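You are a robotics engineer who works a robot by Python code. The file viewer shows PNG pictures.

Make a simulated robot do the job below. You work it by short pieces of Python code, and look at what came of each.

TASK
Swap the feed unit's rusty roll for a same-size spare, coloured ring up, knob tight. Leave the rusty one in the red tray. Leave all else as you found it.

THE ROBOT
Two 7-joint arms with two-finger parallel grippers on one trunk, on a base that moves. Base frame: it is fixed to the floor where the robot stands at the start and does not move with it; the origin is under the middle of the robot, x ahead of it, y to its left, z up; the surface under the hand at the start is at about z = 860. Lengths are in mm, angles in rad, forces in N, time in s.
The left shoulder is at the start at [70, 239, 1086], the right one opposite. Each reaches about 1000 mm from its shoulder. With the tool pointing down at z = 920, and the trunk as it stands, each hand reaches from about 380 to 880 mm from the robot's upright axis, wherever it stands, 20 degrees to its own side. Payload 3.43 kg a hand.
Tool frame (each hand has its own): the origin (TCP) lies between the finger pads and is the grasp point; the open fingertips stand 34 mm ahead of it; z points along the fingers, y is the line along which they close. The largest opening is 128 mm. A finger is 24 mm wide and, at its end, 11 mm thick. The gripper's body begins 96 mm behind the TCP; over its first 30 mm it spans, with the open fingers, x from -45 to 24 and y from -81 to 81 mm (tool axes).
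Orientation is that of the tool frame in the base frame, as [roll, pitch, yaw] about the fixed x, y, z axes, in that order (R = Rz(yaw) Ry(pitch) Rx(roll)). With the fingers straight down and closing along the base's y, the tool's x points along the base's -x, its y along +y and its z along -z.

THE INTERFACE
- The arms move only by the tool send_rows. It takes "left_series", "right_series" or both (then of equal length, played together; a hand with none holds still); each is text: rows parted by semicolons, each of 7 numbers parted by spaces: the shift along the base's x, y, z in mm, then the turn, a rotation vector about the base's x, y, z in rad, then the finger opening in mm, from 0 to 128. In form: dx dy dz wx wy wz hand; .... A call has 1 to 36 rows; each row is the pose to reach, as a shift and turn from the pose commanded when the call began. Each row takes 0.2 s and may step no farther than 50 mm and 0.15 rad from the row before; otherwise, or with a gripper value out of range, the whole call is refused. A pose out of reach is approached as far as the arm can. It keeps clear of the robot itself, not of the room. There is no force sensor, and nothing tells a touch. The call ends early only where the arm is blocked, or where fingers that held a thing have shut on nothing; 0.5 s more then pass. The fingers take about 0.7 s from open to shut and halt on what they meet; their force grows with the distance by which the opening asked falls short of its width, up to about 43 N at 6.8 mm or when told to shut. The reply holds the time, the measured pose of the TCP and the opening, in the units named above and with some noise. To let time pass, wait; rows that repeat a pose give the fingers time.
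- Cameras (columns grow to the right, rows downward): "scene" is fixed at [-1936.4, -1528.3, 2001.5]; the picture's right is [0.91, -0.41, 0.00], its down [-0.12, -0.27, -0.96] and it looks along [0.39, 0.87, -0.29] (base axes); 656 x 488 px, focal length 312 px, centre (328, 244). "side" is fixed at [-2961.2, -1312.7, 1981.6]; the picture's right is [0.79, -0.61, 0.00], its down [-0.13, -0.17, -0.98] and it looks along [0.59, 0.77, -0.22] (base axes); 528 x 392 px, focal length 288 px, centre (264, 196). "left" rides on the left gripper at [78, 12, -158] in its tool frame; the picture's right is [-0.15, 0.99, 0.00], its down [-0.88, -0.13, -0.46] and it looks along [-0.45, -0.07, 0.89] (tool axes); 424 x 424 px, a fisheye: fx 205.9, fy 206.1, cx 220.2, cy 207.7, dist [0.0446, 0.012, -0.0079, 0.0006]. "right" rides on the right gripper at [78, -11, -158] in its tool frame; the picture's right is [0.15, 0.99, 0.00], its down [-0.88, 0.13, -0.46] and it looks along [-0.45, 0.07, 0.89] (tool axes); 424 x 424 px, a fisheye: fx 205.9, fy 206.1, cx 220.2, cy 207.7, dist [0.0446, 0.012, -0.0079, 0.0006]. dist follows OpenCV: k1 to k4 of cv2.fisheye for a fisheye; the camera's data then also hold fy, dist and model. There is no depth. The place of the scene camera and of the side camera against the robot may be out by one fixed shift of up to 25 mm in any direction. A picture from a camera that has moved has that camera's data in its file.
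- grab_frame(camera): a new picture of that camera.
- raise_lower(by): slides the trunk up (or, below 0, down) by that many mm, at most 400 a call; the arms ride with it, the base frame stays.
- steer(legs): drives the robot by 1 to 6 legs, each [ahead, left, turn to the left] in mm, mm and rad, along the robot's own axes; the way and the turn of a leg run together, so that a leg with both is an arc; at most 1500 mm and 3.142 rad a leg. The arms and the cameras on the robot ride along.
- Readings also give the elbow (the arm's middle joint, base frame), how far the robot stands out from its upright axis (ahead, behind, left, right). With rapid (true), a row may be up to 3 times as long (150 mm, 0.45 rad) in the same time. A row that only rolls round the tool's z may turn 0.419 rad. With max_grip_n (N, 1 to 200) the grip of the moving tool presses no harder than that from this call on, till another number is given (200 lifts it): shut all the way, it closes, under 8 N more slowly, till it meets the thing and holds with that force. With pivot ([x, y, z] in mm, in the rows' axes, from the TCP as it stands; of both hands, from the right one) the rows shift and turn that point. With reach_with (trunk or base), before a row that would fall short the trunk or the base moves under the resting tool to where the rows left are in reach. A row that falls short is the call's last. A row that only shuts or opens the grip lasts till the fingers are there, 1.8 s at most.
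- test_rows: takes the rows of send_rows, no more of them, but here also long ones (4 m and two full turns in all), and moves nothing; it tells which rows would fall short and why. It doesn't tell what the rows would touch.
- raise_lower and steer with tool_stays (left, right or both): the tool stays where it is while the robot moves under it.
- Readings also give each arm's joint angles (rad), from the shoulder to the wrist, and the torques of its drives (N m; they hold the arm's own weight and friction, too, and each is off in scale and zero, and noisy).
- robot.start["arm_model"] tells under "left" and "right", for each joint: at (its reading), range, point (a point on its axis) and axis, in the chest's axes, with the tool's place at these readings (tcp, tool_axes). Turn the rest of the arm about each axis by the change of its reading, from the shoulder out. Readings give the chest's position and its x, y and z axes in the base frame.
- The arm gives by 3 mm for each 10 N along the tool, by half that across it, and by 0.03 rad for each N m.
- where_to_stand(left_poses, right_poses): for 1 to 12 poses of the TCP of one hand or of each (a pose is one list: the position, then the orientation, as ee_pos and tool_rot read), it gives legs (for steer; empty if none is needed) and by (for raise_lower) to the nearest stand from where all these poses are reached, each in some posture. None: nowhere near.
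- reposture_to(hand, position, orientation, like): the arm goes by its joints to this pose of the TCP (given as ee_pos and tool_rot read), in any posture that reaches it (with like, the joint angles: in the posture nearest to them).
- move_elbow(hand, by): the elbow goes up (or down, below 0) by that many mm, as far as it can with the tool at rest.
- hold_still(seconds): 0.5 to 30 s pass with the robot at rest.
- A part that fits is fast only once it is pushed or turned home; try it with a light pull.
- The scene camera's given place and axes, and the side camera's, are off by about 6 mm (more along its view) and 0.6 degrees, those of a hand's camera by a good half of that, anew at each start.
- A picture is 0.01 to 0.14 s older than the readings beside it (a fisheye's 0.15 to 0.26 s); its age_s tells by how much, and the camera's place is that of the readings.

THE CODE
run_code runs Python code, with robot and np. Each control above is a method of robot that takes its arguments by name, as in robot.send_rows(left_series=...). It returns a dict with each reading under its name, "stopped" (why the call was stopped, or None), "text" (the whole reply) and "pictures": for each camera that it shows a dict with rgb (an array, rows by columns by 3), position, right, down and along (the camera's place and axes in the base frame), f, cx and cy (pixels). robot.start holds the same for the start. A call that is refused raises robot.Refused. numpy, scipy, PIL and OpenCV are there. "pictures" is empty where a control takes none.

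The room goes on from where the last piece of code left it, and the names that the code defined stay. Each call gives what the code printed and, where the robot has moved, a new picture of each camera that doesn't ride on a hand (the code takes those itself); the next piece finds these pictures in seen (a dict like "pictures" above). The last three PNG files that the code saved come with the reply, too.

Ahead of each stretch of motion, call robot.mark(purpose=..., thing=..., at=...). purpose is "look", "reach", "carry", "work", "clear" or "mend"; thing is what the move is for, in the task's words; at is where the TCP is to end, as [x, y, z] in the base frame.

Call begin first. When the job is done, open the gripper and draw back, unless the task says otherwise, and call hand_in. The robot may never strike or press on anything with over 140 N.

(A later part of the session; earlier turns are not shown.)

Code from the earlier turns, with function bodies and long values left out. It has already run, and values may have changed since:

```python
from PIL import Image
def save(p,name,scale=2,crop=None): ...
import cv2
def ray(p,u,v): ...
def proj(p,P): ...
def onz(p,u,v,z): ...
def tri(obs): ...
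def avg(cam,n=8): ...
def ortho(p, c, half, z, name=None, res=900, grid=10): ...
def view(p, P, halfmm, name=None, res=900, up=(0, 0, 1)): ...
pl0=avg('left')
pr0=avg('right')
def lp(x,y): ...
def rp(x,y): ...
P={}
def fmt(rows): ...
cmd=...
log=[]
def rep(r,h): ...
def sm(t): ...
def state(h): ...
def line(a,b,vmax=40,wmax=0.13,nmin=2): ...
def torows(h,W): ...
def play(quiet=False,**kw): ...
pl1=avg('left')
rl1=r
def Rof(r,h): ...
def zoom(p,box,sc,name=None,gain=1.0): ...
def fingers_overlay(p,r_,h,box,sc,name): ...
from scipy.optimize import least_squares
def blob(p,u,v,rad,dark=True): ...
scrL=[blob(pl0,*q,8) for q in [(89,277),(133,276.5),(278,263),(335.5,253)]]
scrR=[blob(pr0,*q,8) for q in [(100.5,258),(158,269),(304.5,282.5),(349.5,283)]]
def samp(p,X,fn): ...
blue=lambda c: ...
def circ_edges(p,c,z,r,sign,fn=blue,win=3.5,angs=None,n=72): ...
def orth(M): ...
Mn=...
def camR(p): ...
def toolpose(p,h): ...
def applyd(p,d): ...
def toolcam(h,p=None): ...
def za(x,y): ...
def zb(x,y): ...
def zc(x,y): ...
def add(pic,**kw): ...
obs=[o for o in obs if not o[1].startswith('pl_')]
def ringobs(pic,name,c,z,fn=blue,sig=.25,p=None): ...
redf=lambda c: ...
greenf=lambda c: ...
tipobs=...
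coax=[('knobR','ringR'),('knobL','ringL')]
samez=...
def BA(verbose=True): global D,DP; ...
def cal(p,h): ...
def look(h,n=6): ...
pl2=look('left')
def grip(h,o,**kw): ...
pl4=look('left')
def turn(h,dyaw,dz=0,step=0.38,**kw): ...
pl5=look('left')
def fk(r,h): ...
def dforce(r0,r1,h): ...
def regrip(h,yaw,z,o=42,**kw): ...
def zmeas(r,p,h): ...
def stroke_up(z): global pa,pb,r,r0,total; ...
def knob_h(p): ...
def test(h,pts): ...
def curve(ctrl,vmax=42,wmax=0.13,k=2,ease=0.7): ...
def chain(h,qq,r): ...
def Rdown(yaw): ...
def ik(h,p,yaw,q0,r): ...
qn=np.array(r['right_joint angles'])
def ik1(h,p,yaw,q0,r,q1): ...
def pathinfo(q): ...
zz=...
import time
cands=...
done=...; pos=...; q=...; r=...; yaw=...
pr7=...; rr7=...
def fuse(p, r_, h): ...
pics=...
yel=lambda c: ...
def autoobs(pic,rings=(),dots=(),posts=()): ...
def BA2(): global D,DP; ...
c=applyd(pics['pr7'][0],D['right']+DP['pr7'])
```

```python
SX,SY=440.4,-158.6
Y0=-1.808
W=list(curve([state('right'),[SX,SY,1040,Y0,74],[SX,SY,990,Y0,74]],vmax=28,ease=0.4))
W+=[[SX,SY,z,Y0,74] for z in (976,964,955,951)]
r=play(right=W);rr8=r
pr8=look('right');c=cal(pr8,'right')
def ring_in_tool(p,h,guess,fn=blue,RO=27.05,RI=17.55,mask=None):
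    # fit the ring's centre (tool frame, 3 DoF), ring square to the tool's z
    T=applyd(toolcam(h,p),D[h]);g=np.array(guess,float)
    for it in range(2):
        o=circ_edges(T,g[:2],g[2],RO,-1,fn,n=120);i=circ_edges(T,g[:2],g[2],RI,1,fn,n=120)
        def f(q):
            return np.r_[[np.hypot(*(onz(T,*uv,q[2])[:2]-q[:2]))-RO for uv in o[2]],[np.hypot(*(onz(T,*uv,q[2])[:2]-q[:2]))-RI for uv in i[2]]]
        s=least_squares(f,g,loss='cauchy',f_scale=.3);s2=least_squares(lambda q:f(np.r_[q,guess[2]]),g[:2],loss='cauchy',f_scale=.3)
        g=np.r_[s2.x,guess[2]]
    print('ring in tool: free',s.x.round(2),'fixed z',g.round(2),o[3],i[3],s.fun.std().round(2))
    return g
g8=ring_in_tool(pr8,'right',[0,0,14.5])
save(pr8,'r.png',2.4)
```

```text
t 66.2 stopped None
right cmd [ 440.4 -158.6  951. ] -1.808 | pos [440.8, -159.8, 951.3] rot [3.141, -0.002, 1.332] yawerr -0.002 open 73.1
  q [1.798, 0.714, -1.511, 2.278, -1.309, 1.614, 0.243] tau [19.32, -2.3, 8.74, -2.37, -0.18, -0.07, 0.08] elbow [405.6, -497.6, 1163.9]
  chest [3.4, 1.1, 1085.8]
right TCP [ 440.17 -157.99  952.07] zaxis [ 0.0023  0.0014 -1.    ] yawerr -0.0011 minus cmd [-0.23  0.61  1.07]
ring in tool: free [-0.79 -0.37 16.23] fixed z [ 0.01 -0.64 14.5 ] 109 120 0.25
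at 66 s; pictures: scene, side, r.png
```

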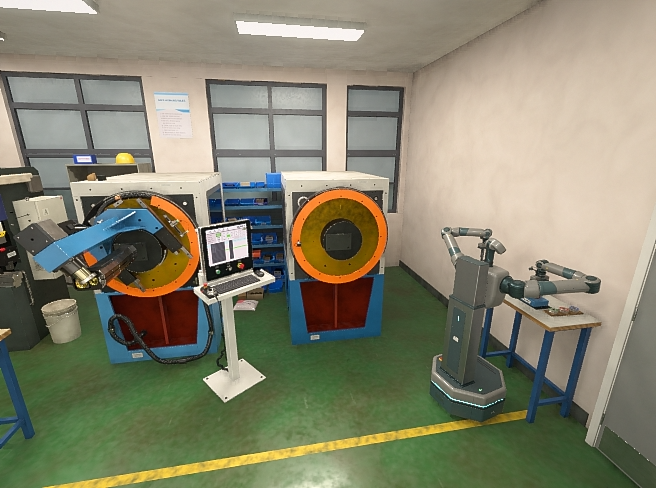

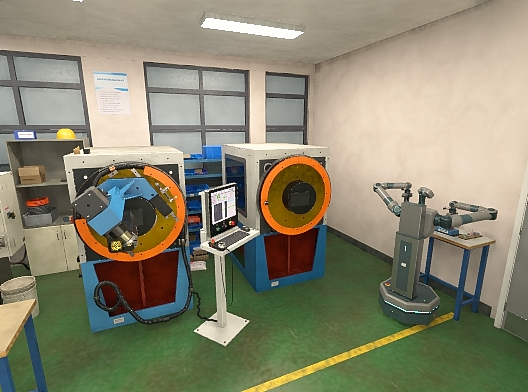

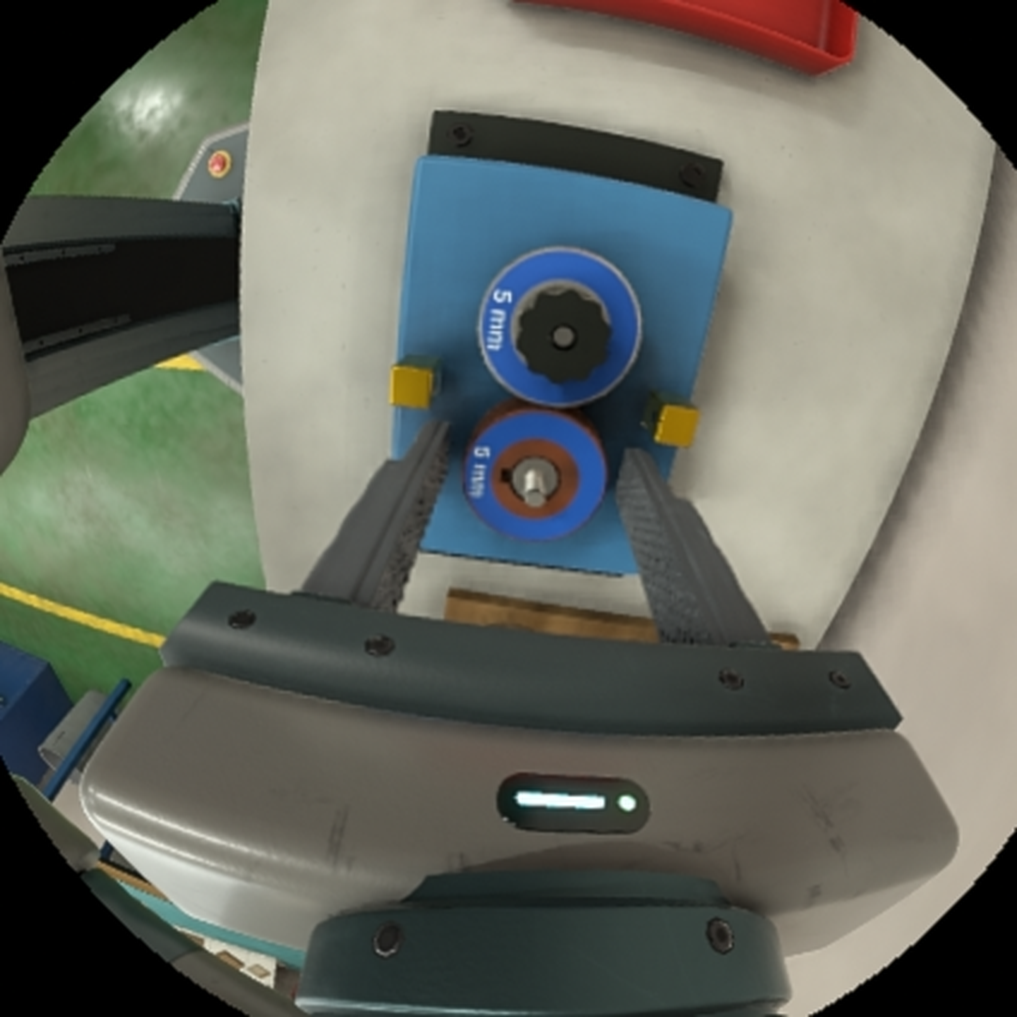

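```python
rr9=grip('right',0)
pr9=look('right');g9=ring_in_tool(pr9,'right',[0,0,15.3])
robot.mark(purpose='carry',thing="rusty roll to the red tray",at=[538,104,900])
W=[[SX,SY,z,Y0,0] for z in (953,957,963,971,980,990,998,1003)]
rr10=r=play(right=W)
pr10=look('right');g10=ring_in_tool(pr10,'right',[0,0,15.3]);dforce(rr9,rr10,'right')
save(pr10,'r.png',2.4)
def toolortho(p,h,z,half=36,res=700,c=(0,0)):
    return ortho(applyd(toolcam(h,p),D[h]),c,half,z,res=res,grid=5)
Image.fromarray(np.hstack([toolortho(p,'right',15.3) for p in (pr9,pr10)])).save('a.png')
```

```text
t 67.2 stopped None
right cmd [ 440.4 -158.6  951. ] -1.808 | pos [440.7, -159.8, 951.1] rot [3.141, -0.002, 1.332] yawerr -0.002 open 55.7
  q [1.798, 0.714, -1.511, 2.279, -1.309, 1.614, 0.244] tau [19.56, -1.93, 8.04, -1.51, 0.19, 0.07, 0.09] elbow [405.6, -497.6, 1163.9]
  chest [3.6, 1.0, 1085.7]
right TCP [ 440.   -158.    951.88] zaxis [ 0.0021  0.0013 -1.    ] yawerr -0.0017 minus cmd [-0.4   0.6   0.88]
ring in tool: free [-0.53 -0.24 13.81] fixed z [-1.36 -0.08 15.3 ] 94 120 0.25
t 69.3 stopped None
right cmd [ 440.4 -158.6 1003. ] -1.808 | pos [439.0, -158.4, 1003.5] rot [3.141, 0.0, 1.332] yawerr -0.002 open 55.7
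  q [1.888, 0.707, -1.464, 2.222, -1.19, 1.667, 0.216] tau [20.74, -2.02, 9.88, -4.01, -0.01, 0.24, -0.02] elbow [397.5, -492.8, 1197.3]
  chest [3.6, 1.1, 1085.9]
right TCP [ 441.14 -157.47 1005.74] zaxis [-0.0009  0.0009 -1.    ] yawerr -0.0027 minus cmd [0.74 1.13 2.74]
ring in tool: free [-0.19 -0.42 12.79] fixed z [-1.46 -0.11 15.3 ] 114 120 0.28
fk [ 436.8 -157.6 1006.9] dfk [ 0.7 -0.8 53. ] force by arm [ 6.11  1.32  6.9  -0.45  1.25  0.11]
at 69 s; pictures: scene, side, r.png, a.png
```

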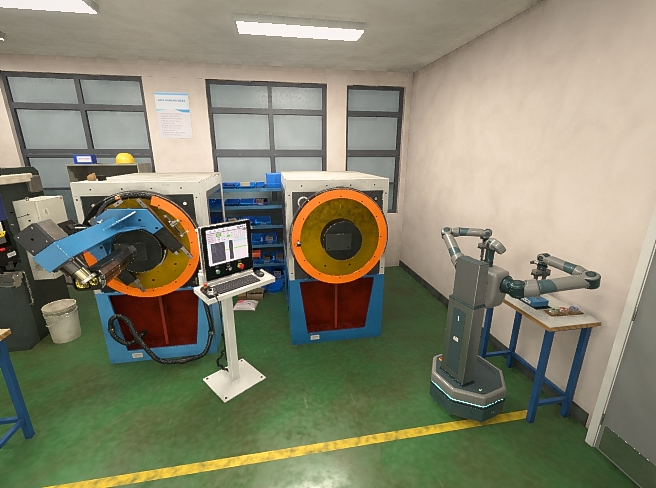

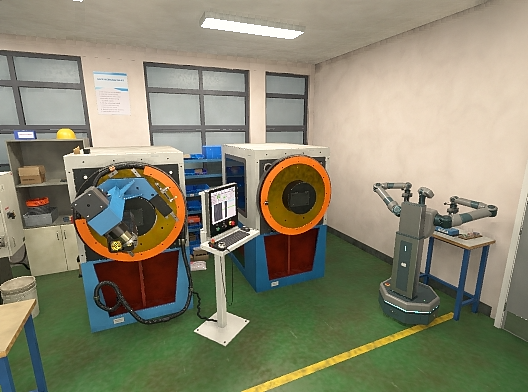

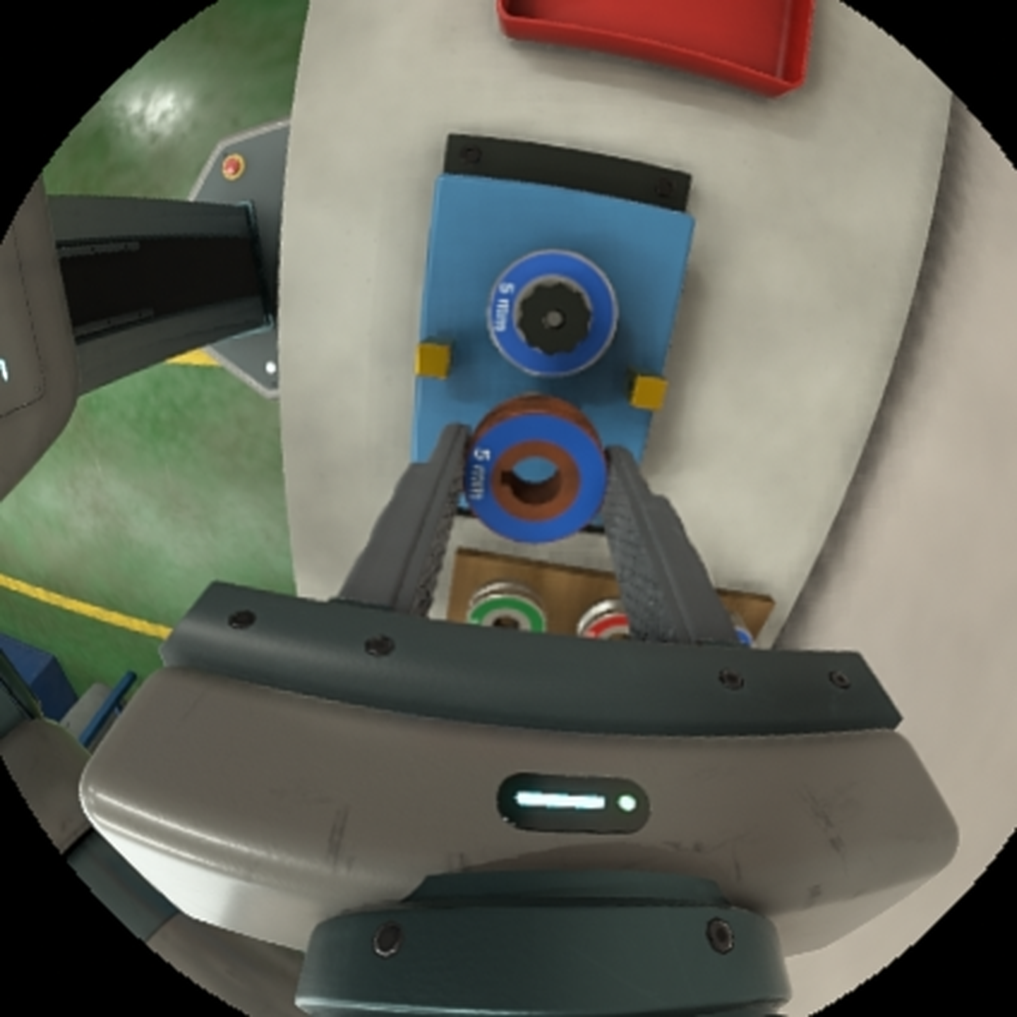

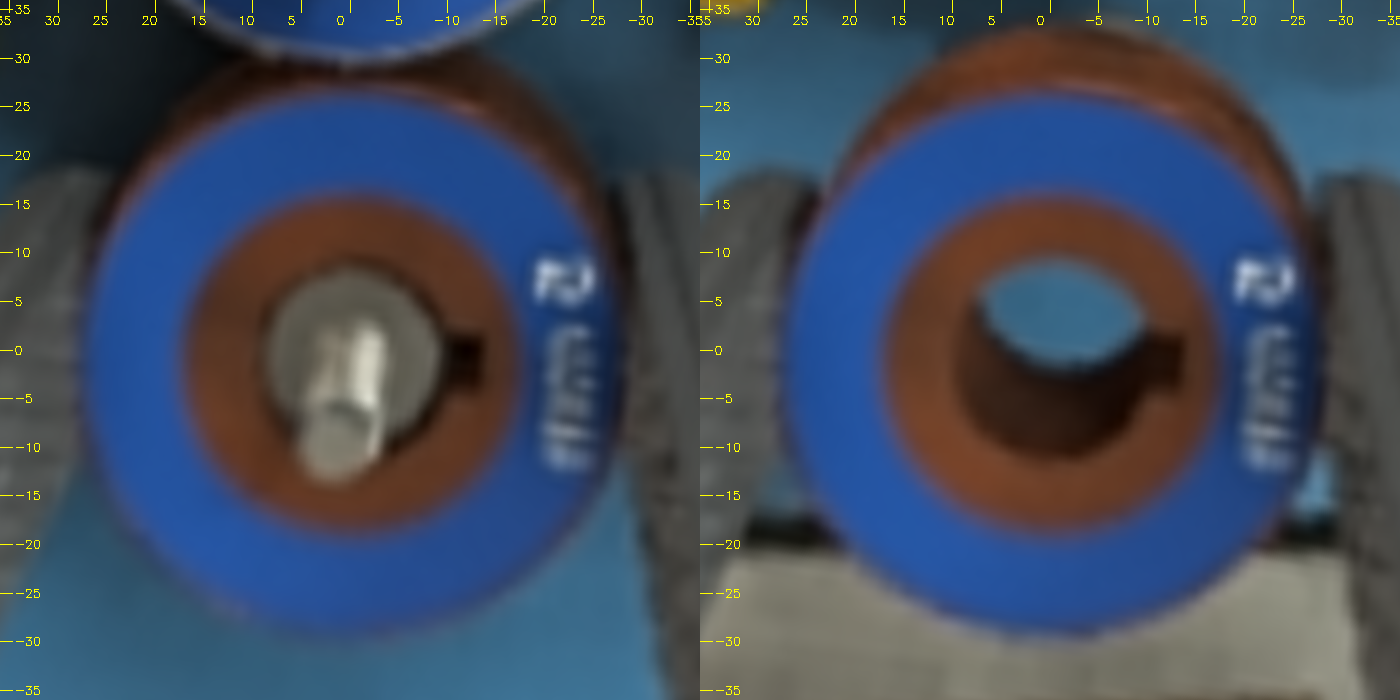

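```python
TX,TY=538,103
W=list(curve([state('right'),[SX+2,SY+5,1035,Y0,0],[490,-25,1035,Y0,0],[TX,TY,1010,Y0,0],[TX,TY,930,Y0,0]],vmax=42,ease=0.5))
W+=[[TX,TY,z,Y0,0] for z in (916,908,904)]
rr11=r=play(right=W)
pr11=look('right');g=ring_in_tool(pr11,'right',[0,0,15.3])
save(pr11,'r.png',2.4)
p=avg('left');view(cal(p,'left'),(TX,TY,875),80,'l.png',res=700);
```

```text
t 72.5 stopped None
right cmd [538. 103. 904.] -1.808 | pos [538.0, 104.2, 904.0] rot [3.141, 0.0, 1.332] yawerr -0.002 open 55.7
  q [1.735, 0.065, -1.623, 1.625, -1.414, 1.52, 0.222] tau [26.53, 1.48, 11.12, -0.87, -0.02, 0.07, -0.01] elbow [493.1, -234.4, 1153.1]
  chest [4.5, 2.6, 1083.7]
right TCP [537.42 104.34 904.27] zaxis [ 0.001   0.0003 -1.    ] yawerr -0.0018 minus cmd [-0.58  1.34  0.27]
ring in tool: free [-0.02 -0.53 11.93] fixed z [-1.44 -0.13 15.3 ] 120 120 0.31
at 72 s; pictures: scene, side, r.png, l.png
```

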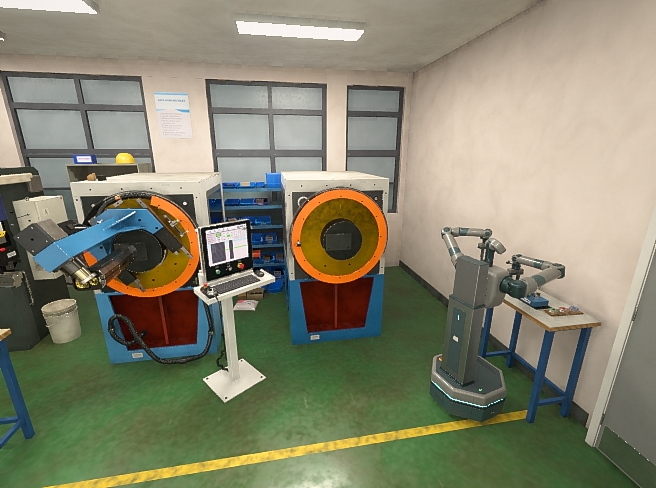

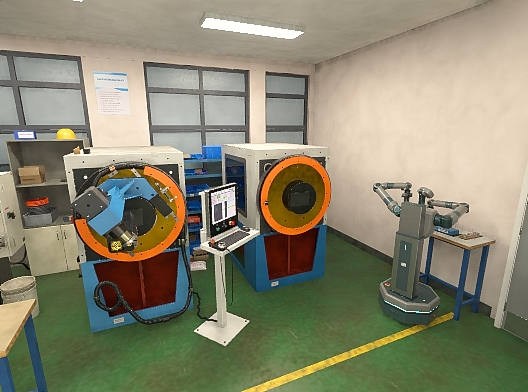

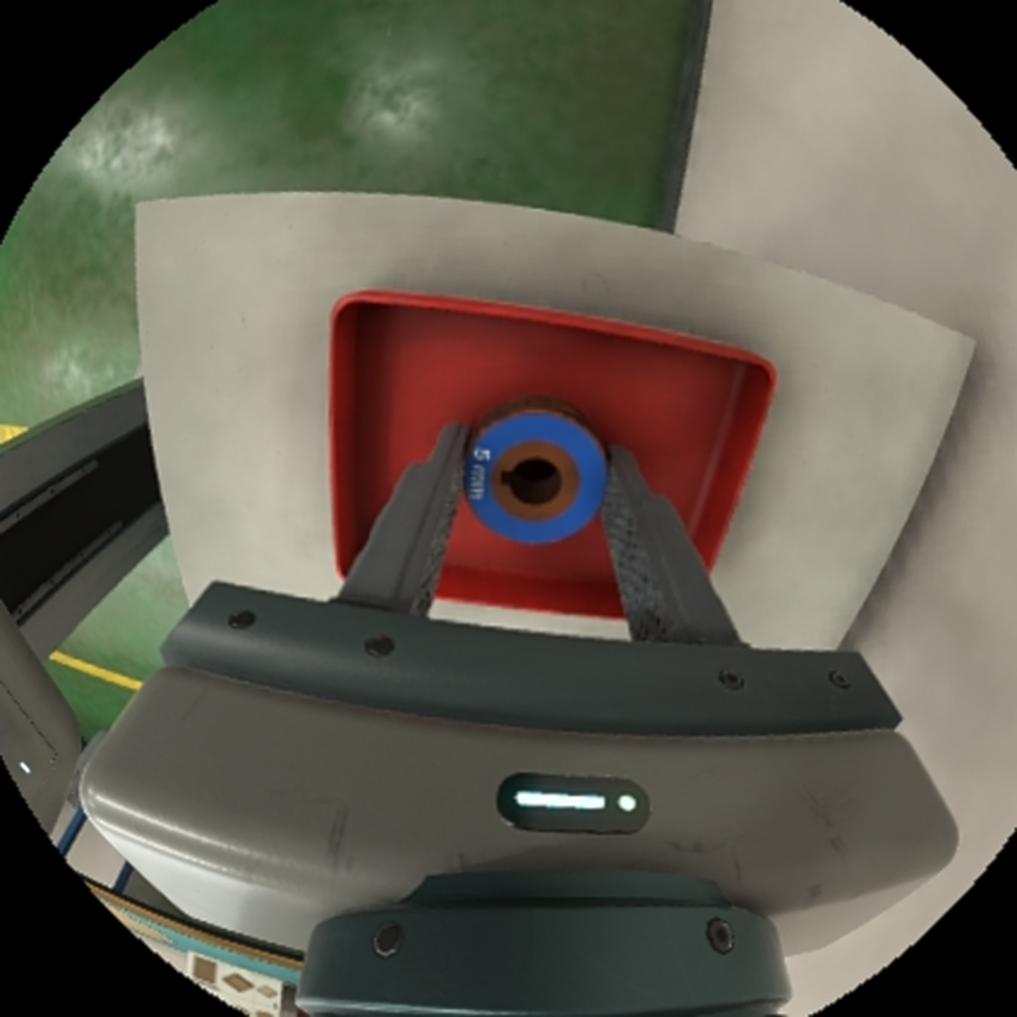

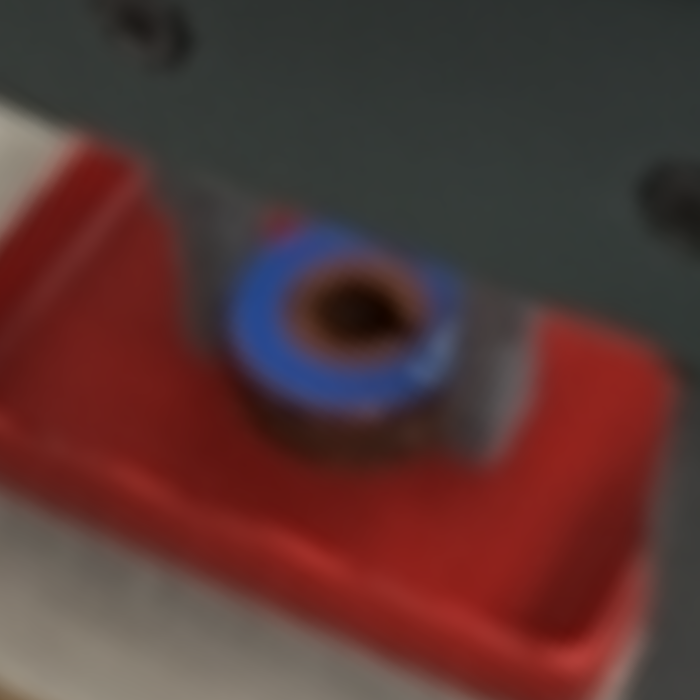

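```python
r=play(right=[[TX,TY,901.5,Y0,0],[TX,TY,899.5,Y0,0]]);dforce(rr11,r,'right');p=look('right')
robot.mark(purpose='clear',thing="rusty roll in the red tray",at=[TX,TY,950])
r=grip('right',74);pr12=look('right');g=ring_in_tool(pr12,'right',[0,0,15.3])
BX,BY=570.5,-364.5;YB=Y0-np.radians(38.4)
robot.mark(purpose='reach',thing="blue 5 mm spare roll",at=[BX,BY,908.5])
W=[[TX,TY,z,Y0,74] for z in (908,925,948)]
W+=list(curve([W[-1],[TX,TY,1025,Y0,74],[535,-100,1030,Y0-.3,74],[560,-300,1030,YB+.1,74],[BX,BY,1000,YB,74],[BX,BY,950,YB,74]],vmax=42,ease=0.5))
rr13=r=play(right=W)
pr13=look('right');g13=ring_in_tool(pr13,'right',[0,0,57])
save(pr13,'r.png',2.4)
c=cal(fuse(pr13,rr13,'right'),'right')
Image.fromarray(np.hstack([ortho(c,(BX,BY),36,893.8,res=700,grid=5),view(c,(SX,SY,925),40,res=700)])).save('a.png')
```

```text
t 73.1 stopped None
right cmd [538.  103.  899.5] -1.808 | pos [538.0, 103.9, 899.0] rot [3.141, 0.0, 1.332] yawerr -0.002 open 55.7
  q [1.73, 0.065, -1.625, 1.623, -1.419, 1.517, 0.22] tau [25.84, 0.17, 11.39, -1.64, -0.19, -0.03, 0.07] elbow [495.1, -235.2, 1152.9]
  chest [4.6, 2.6, 1083.7]
fk [535.5 104.7 901.7] dfk [ 1.1  0.2 -3. ] force by arm [ 2.64  4.91 -0.55 -1.03  0.47 -0.08]
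right TCP [538.49 104.76 901.17] zaxis [-0.0012  0.0005 -1.    ] yawerr -0.0016 minus cmd [0.49 1.76 1.67]
t 74.0 stopped None
right cmd [538.  103.  899.5] -1.808 | pos [536.8, 103.7, 899.3] rot [-3.138, 0.002, 1.33] yawerr -0.004 open 73.6
  q [1.728, 0.063, -1.627, 1.621, -1.419, 1.517, 0.22] tau [24.62, 0.56, 9.74, -1.44, -0.11, 0.01, 0.08] elbow [495.1, -235.2, 1152.9]
  chest [4.2, 2.6, 1083.7]
right TCP [537.4  102.39 899.97] zaxis [-0.0022 -0.002  -1.    ] yawerr -0.0044 minus cmd [-0.6  -0.61  0.47]
ring in tool: free [ 0.34 -0.65 11.7 ] fixed z [-1.12 -0.31 15.3 ] 120 120 0.33
t 78.4 stopped None
right cmd [ 570.5 -364.5  950. ] -2.478 | pos [567.2, -364.1, 952.2] rot [-3.139, 0.002, 0.666] yawerr 0.003 open 73.6
  q [1.826, 1.023, -1.635, 1.838, -1.401, 1.681, 0.154] tau [18.51, -4.12, 9.95, -1.18, -0.16, -0.07, 0.12] elbow [315.7, -587.4, 1145.9]
  chest [3.6, 0.5, 1084.5]
right TCP [ 567.17 -364.39  953.05] zaxis [-0.0045  0.0018 -1.    ] yawerr 0.0001 minus cmd [-3.33  0.11  3.05]
ring in tool: free [ 1.9   0.97 59.49] fixed z [ 2.73  0.69 57.  ] 120 120 0.23
at 78 s; pictures: scene, side, r.png, a.png
```

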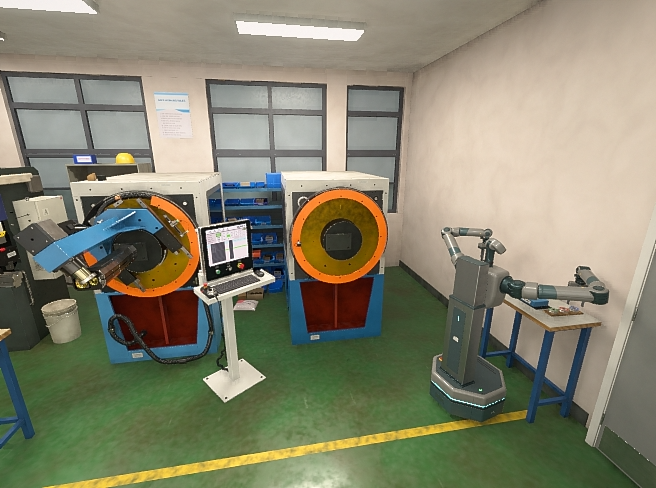

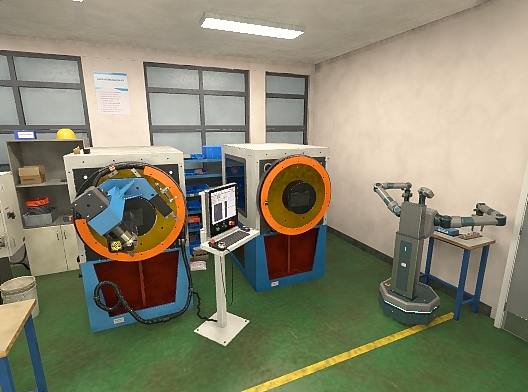

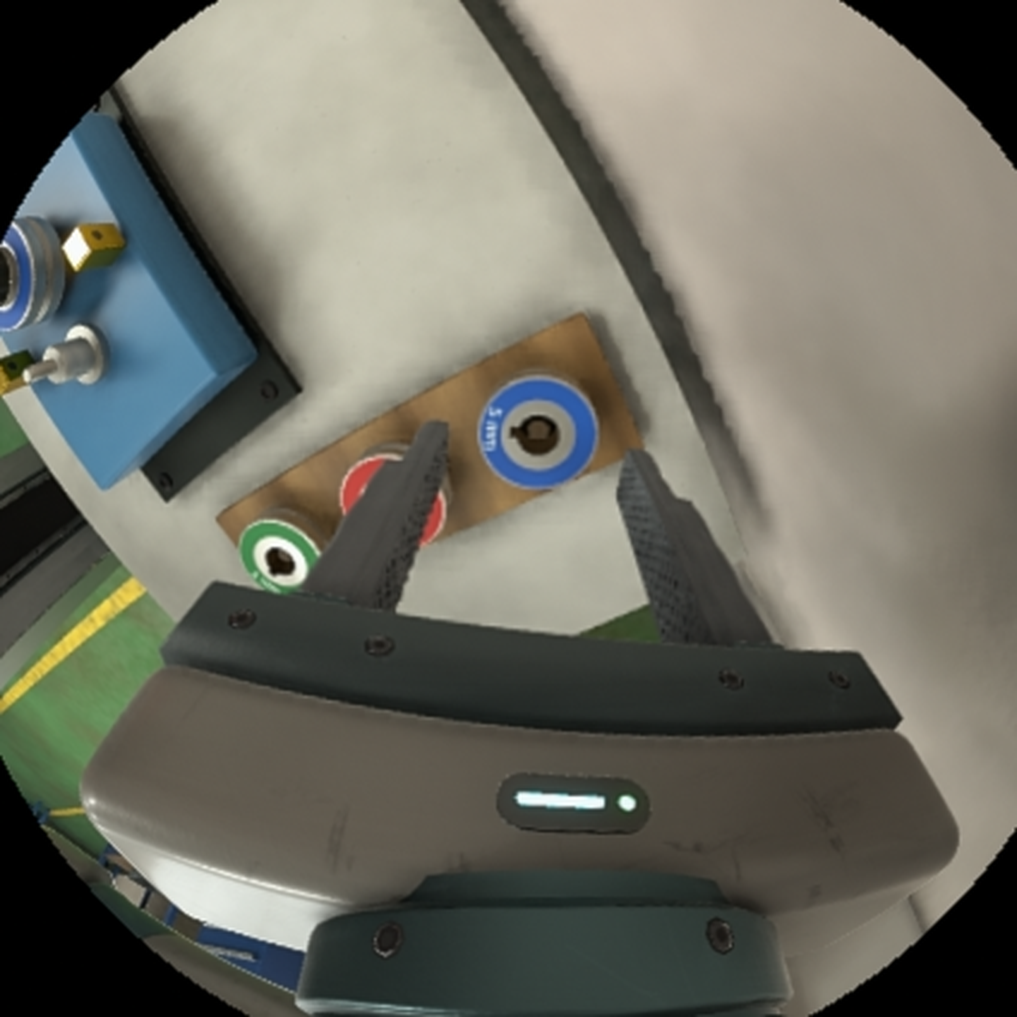

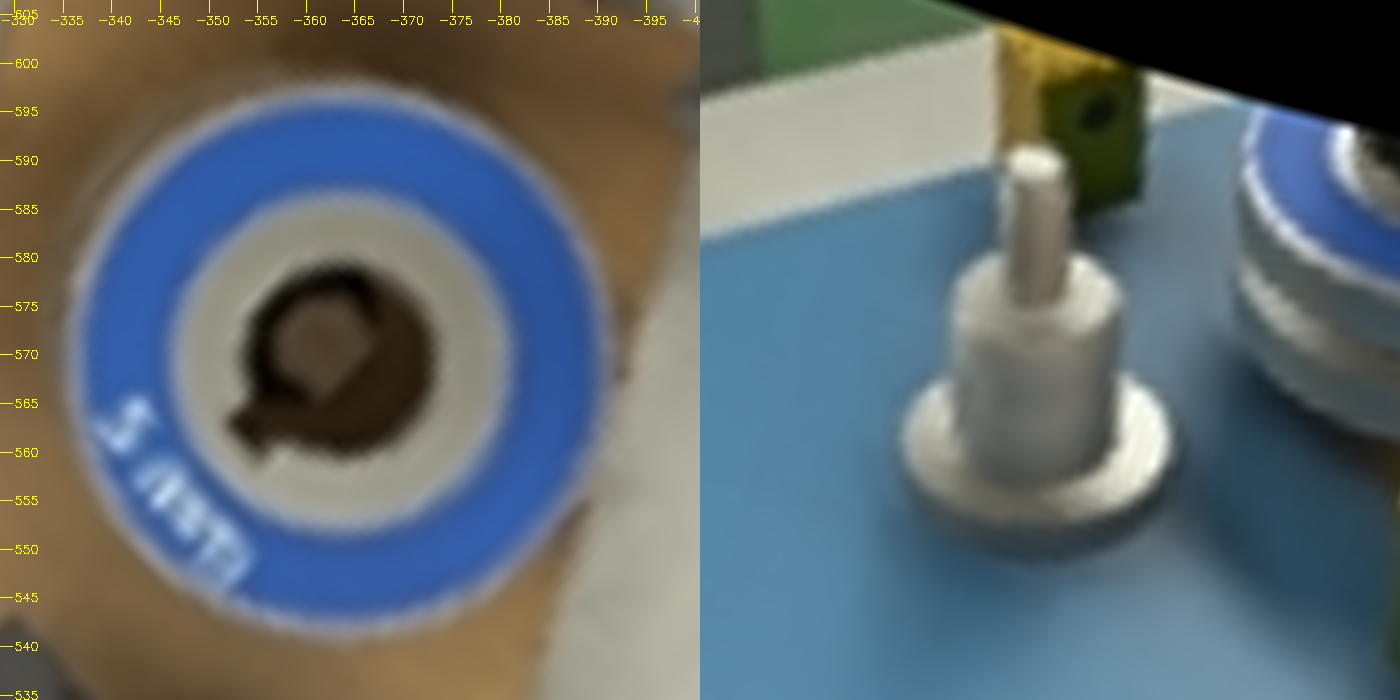

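```python
def polar(p,h,g,rs,fn,A):
    T=applyd(toolcam(h,p),D[h])
    X=np.stack([g[0]+np.cos(A)[None]*rs[:,None],g[1]+np.sin(A)[None]*rs[:,None],np.full((len(rs),len(A)),g[2])],-1)
    return samp(T,X,fn)
def key_angle(p,g,ref=None):
    A=np.radians(np.arange(-140,-40,.25))
    k=polar(p,'right',g,np.arange(11.3,12.9,.3),lambda c:c[...,0],A).mean(0)
    w=np.clip(((np.percentile(k,70)-k)/(np.percentile(k,70)-k.min())-.25)/.5,0,1)
    ka=np.degrees((w*A).sum()/w.sum())
    rs=np.arange(19,26,.4);t=polar(p,'right',g,rs,lambda c:c[...,0],A)
    out=[round(ka,1),round(w.sum()*.25,1)]
    if ref is not None:
        t0=polar(ref[0],'right',ref[1],rs,lambda c:c[...,0],A)[:,60:-60]
        cc=cv2.matchTemplate(t.astype('float32'),t0.astype('float32'),cv2.TM_CCOEFF_NORMED)[0]
        out+=[(cc.argmax()-60)*.25,round(float(cc.max()),2)]
    return out
g13=ring_in_tool(pr13,'right',[2,0.7,58.8])
for p,g in [(pr8,g8),(pr9,g9),(pr10,g10),(pr13,g13)]: print(key_angle(p,g,(pr8,g8)))
Image.fromarray(np.hstack([toolortho(pr8,'right',g8[2],c=g8[:2]),toolortho(pr13,'right',g13[2],c=g13[:2])])).save('a.png')
```

```text
ring in tool: free [ 1.9   0.97 59.49] fixed z [ 2.13  0.89 58.8 ] 120 120 0.22
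[np.float64(-89.7), np.float64(27.4), np.float64(0.0), 1.0]
[np.float64(-89.1), np.float64(26.9), np.float64(-0.25), 0.83]
[np.float64(-89.3), np.float64(28.9), np.float64(0.0), 0.83]
[np.float64(-89.3), np.float64(25.5), np.float64(0.75), 0.88]
at 78 s; pictures: a.png
```

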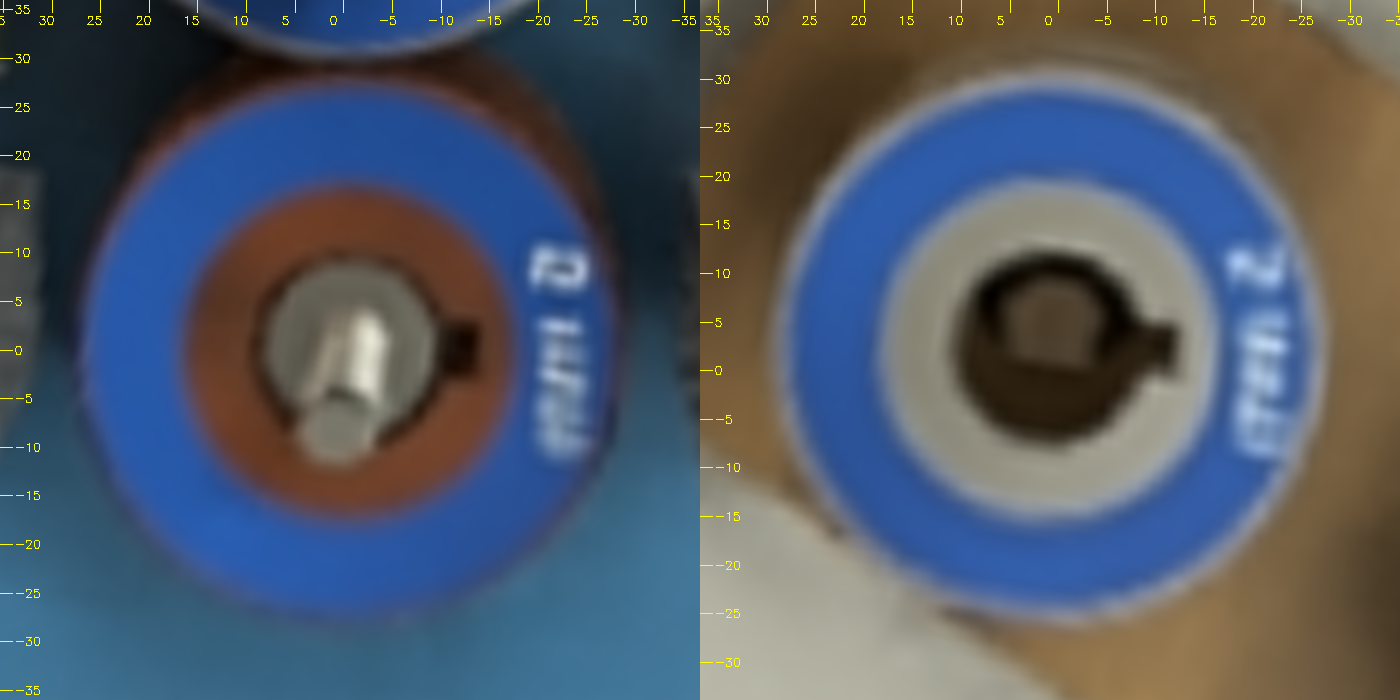

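```python
BX,BY=571.9,-364.0
rr14=r=play(right=[[BX,BY,z,YB,74] for z in (943,932,920,911,907)])
pr14=look('right');g14=ring_in_tool(pr14,'right',[0,0,15.3]);print(key_angle(pr14,g14,(pr8,g8)))
save(pr14,'r.png',2.4)
```

```text
t 79.8 stopped None
right cmd [ 571.9 -364.   907. ] -2.478 | pos [571.5, -364.7, 907.2] rot [-3.137, 0.002, 0.665] yawerr 0.002 open 73.6
  q [1.751, 1.028, -1.653, 1.85, -1.461, 1.613, 0.155] tau [18.61, -3.44, 10.28, -1.59, -0.17, 0.03, 0.06] elbow [317.4, -589.2, 1126.2]
  chest [3.7, 0.5, 1084.5]
right TCP [ 571.55 -364.94  908.1 ] zaxis [-0.0039  0.002  -1.    ] yawerr -0.0004 minus cmd [-0.35 -0.94  1.1 ]
ring in tool: free [ 0.04 -0.82 15.44] fixed z [ 0.11 -0.83 15.3 ] 120 120 0.17
[np.float64(-89.1), np.float64(24.6), np.float64(1.0), 0.91]
at 80 s; pictures: scene, side, r.png
```

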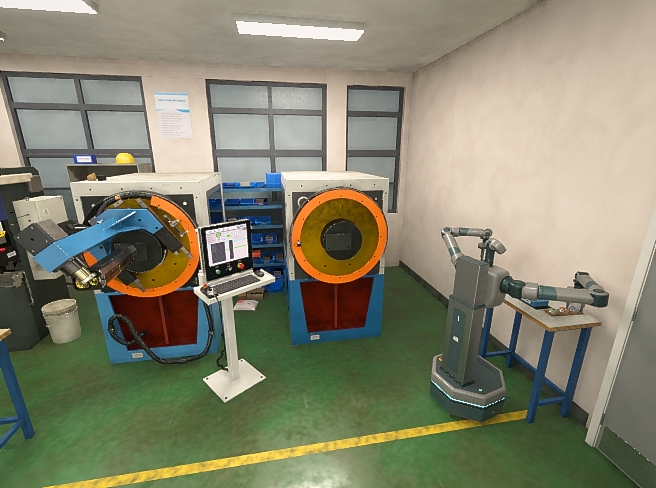

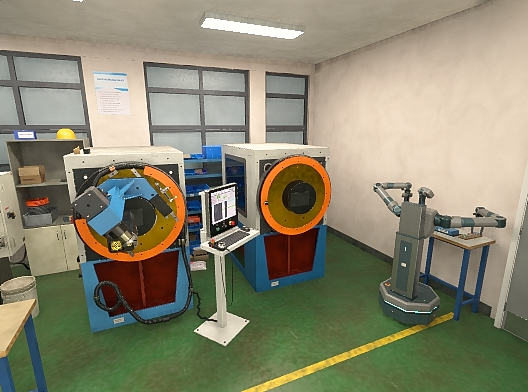

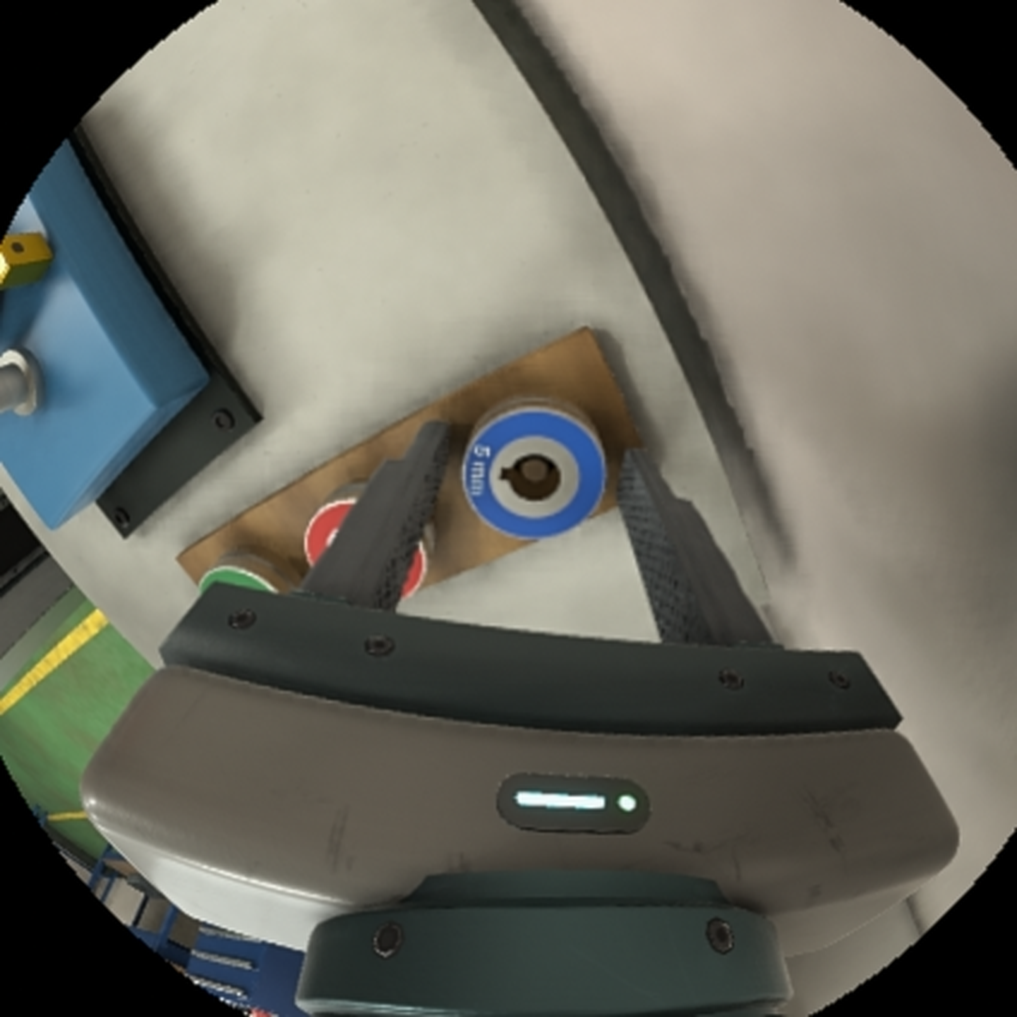

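```python
r=grip('right',0)
robot.mark(purpose='carry',thing="blue 5 mm spare roll onto the shaft",at=[SX,SY,951])
W=[[BX,BY,z,YB,0] for z in (911,920,934,950)]
W+=list(curve([W[-1],[BX,BY,1015,YB,0],[505,-260,1028,(YB+Y0)/2,0],[SX,SY,1028,Y0,0],[SX,SY,999,Y0,0]],vmax=38,ease=0.7))
rr15=r=play(right=W)
pr15=look('right');g15=ring_in_tool(pr15,'right',[0,0,15.3]);print(key_angle(pr15,g15,(pr8,g8)))
def shaft_in_tool(p,r_,h='right'):
    # shaft axis in the tool frame, from the neighbouring roll's ring
    q=fuse(p,r_,h);t,Rt=toolpose(q,h);c=cal(q,h)
    o=circ_edges(c,P['ringL'][:2],P['ringL'][2],27,-1);i=circ_edges(c,o[0],P['ringL'][2],17.5,1)
    cL=(o[0]*o[3]+i[0]*i[3])/(o[3]+i[3]);cR=cL+(P['ringR']-P['ringL'])[:2]
    a=Rt.T@(np.r_[cR,P['ringL'][2]]-t)
    print('ringL',o[0].round(2),round(o[1],2),o[3],i[0].round(2),round(i[1],2),i[3],'TCP',t.round(2),'shaft in tool',a.round(2))
    return a,Rt
for p,r_ in [(pr8,rr8),(pr9,rr9),(pr10,rr10),(pr15,rr15)]: shaft_in_tool(p,r_)
save(pr15,'r.png',2.4)
```

```text
t 81.1 stopped None
right cmd [ 571.9 -364.   907. ] -2.478 | pos [571.2, -364.8, 907.2] rot [-3.14, 0.002, 0.665] yawerr 0.002 open 55.8
  q [1.749, 1.03, -1.653, 1.854, -1.463, 1.613, 0.159] tau [18.9, -4.1, 10.16, -1.05, 0.07, -0.01, 0.1] elbow [316.0, -588.3, 1128.6]
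  chest [3.6, 0.4, 1084.5]
t 85.4 stopped None
right cmd [ 440.4 -158.6  999. ] -1.808 | pos [438.6, -161.1, 999.0] rot [-3.138, 0.003, 1.335] yawerr 0.001 open 55.8
  q [1.904, 0.71, -1.499, 2.232, -1.192, 1.642, 0.209] tau [21.25, -2.28, 10.22, -3.37, 0.04, 0.14, -0.02] elbow [396.3, -494.6, 1202.4]
  chest [3.0, 0.8, 1085.3]
right TCP [ 437.61 -159.46 1000.7 ] zaxis [-0.0047 -0.0021 -1.    ] yawerr 0.0008 minus cmd [-2.79 -0.86  1.7 ]
ring in tool: free [-0.69 -0.36 13.11] fixed z [-1.72 -0.15 15.3 ] 116 120 0.15
[np.float64(-88.9), np.float64(28.7), np.float64(0.5), 0.87]
ringL [ 453.51 -102.47] 26.99 72 [ 453.72 -102.69] 17.6 58 TCP [ 440.48 -158.9   951.69] shaft in tool [-0.97 -0.59 15.19]
ringL [ 453.91 -102.58] 27.34 72 [ 454.11 -102.83] 17.86 58 TCP [ 440.35 -158.9   951.49] shaft in tool [-0.95 -0.05 14.99]
ringL [ 452.61 -101.73] 27.31 72 [ 452.8  -101.86] 17.9 70 TCP [ 440.07 -157.93 1004.62] shaft in tool [-1.26 -0.98 68.12]
ringL [ 452.66 -103.52] 27.19 72 [ 452.83 -103.66] 17.79 68 TCP [ 438.11 -160.28  999.85] shaft in tool [-0.03  1.06 63.35]
at 85 s; pictures: scene, side, r.png
```

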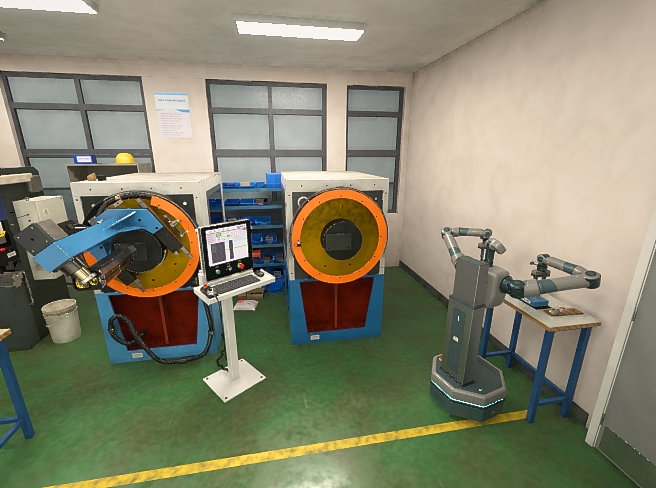

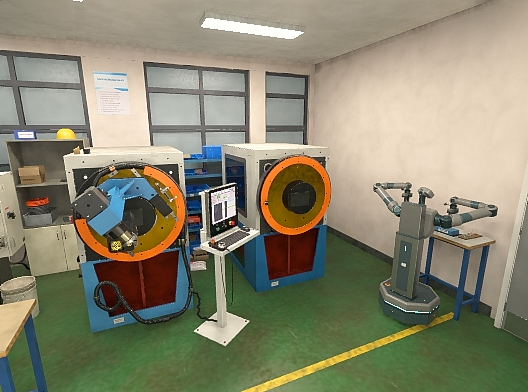

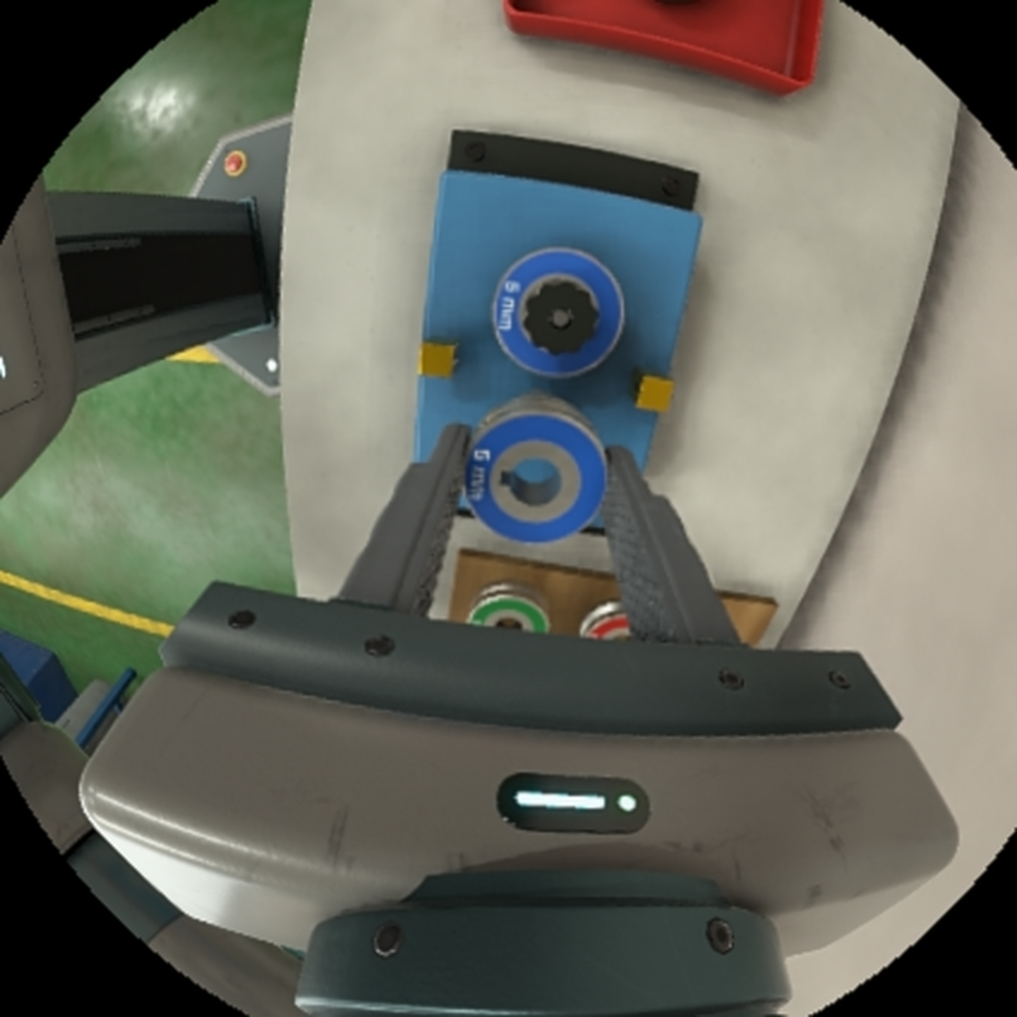

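```python
IX,IY=SX+1.2,SY+0.9
rr16=r=play(right=[[IX,IY,z,Y0,0] for z in (994,986,980,978)])
pr16=look('right');g16=ring_in_tool(pr16,'right',[0,0,15.3]);a,Rt=shaft_in_tool(pr16,rr16)
Image.fromarray(toolortho(pr16,'right',15.3,res=900)).save('a.png')
T=applyd(toolcam('right',pr16),D['right'])
T9=applyd(toolcam('right',pr9),D['right'])
print('stud top in pr9, tool frame',onz(T9,*proj(T9,[-9.8,1.2,15.3]),951.5-953.7))
```

```text
t 86.5 stopped None
right cmd [ 441.6 -157.7  978. ] -1.808 | pos [440.6, -158.0, 978.2] rot [-3.138, 0.003, 1.336] yawerr 0.002 open 55.8
  q [1.868, 0.709, -1.517, 2.248, -1.237, 1.623, 0.218] tau [20.71, -2.28, 9.56, -2.66, -0.13, -0.01, 0.09] elbow [401.0, -495.6, 1190.4]
  chest [3.0, 0.8, 1085.3]
right TCP [ 439.35 -158.49  979.01] zaxis [-0.0048 -0.0009 -1.    ] yawerr 0.004 minus cmd [-2.25 -0.79  1.01]
ring in tool: free [-0.74 -0.38 13.24] fixed z [-1.68 -0.15 15.3 ] 110 120 0.17
ringL [ 452.93 -101.99] 26.9 71 [ 453.11 -102.21] 17.6 64 TCP [ 439.98 -158.25  978.6 ] shaft in tool [-1.02 -0.45 42.11]
stud top in pr9, tool frame [-0.79655542 -0.37533511 -2.2       ]
at 86 s; pictures: scene, side, a.png
```

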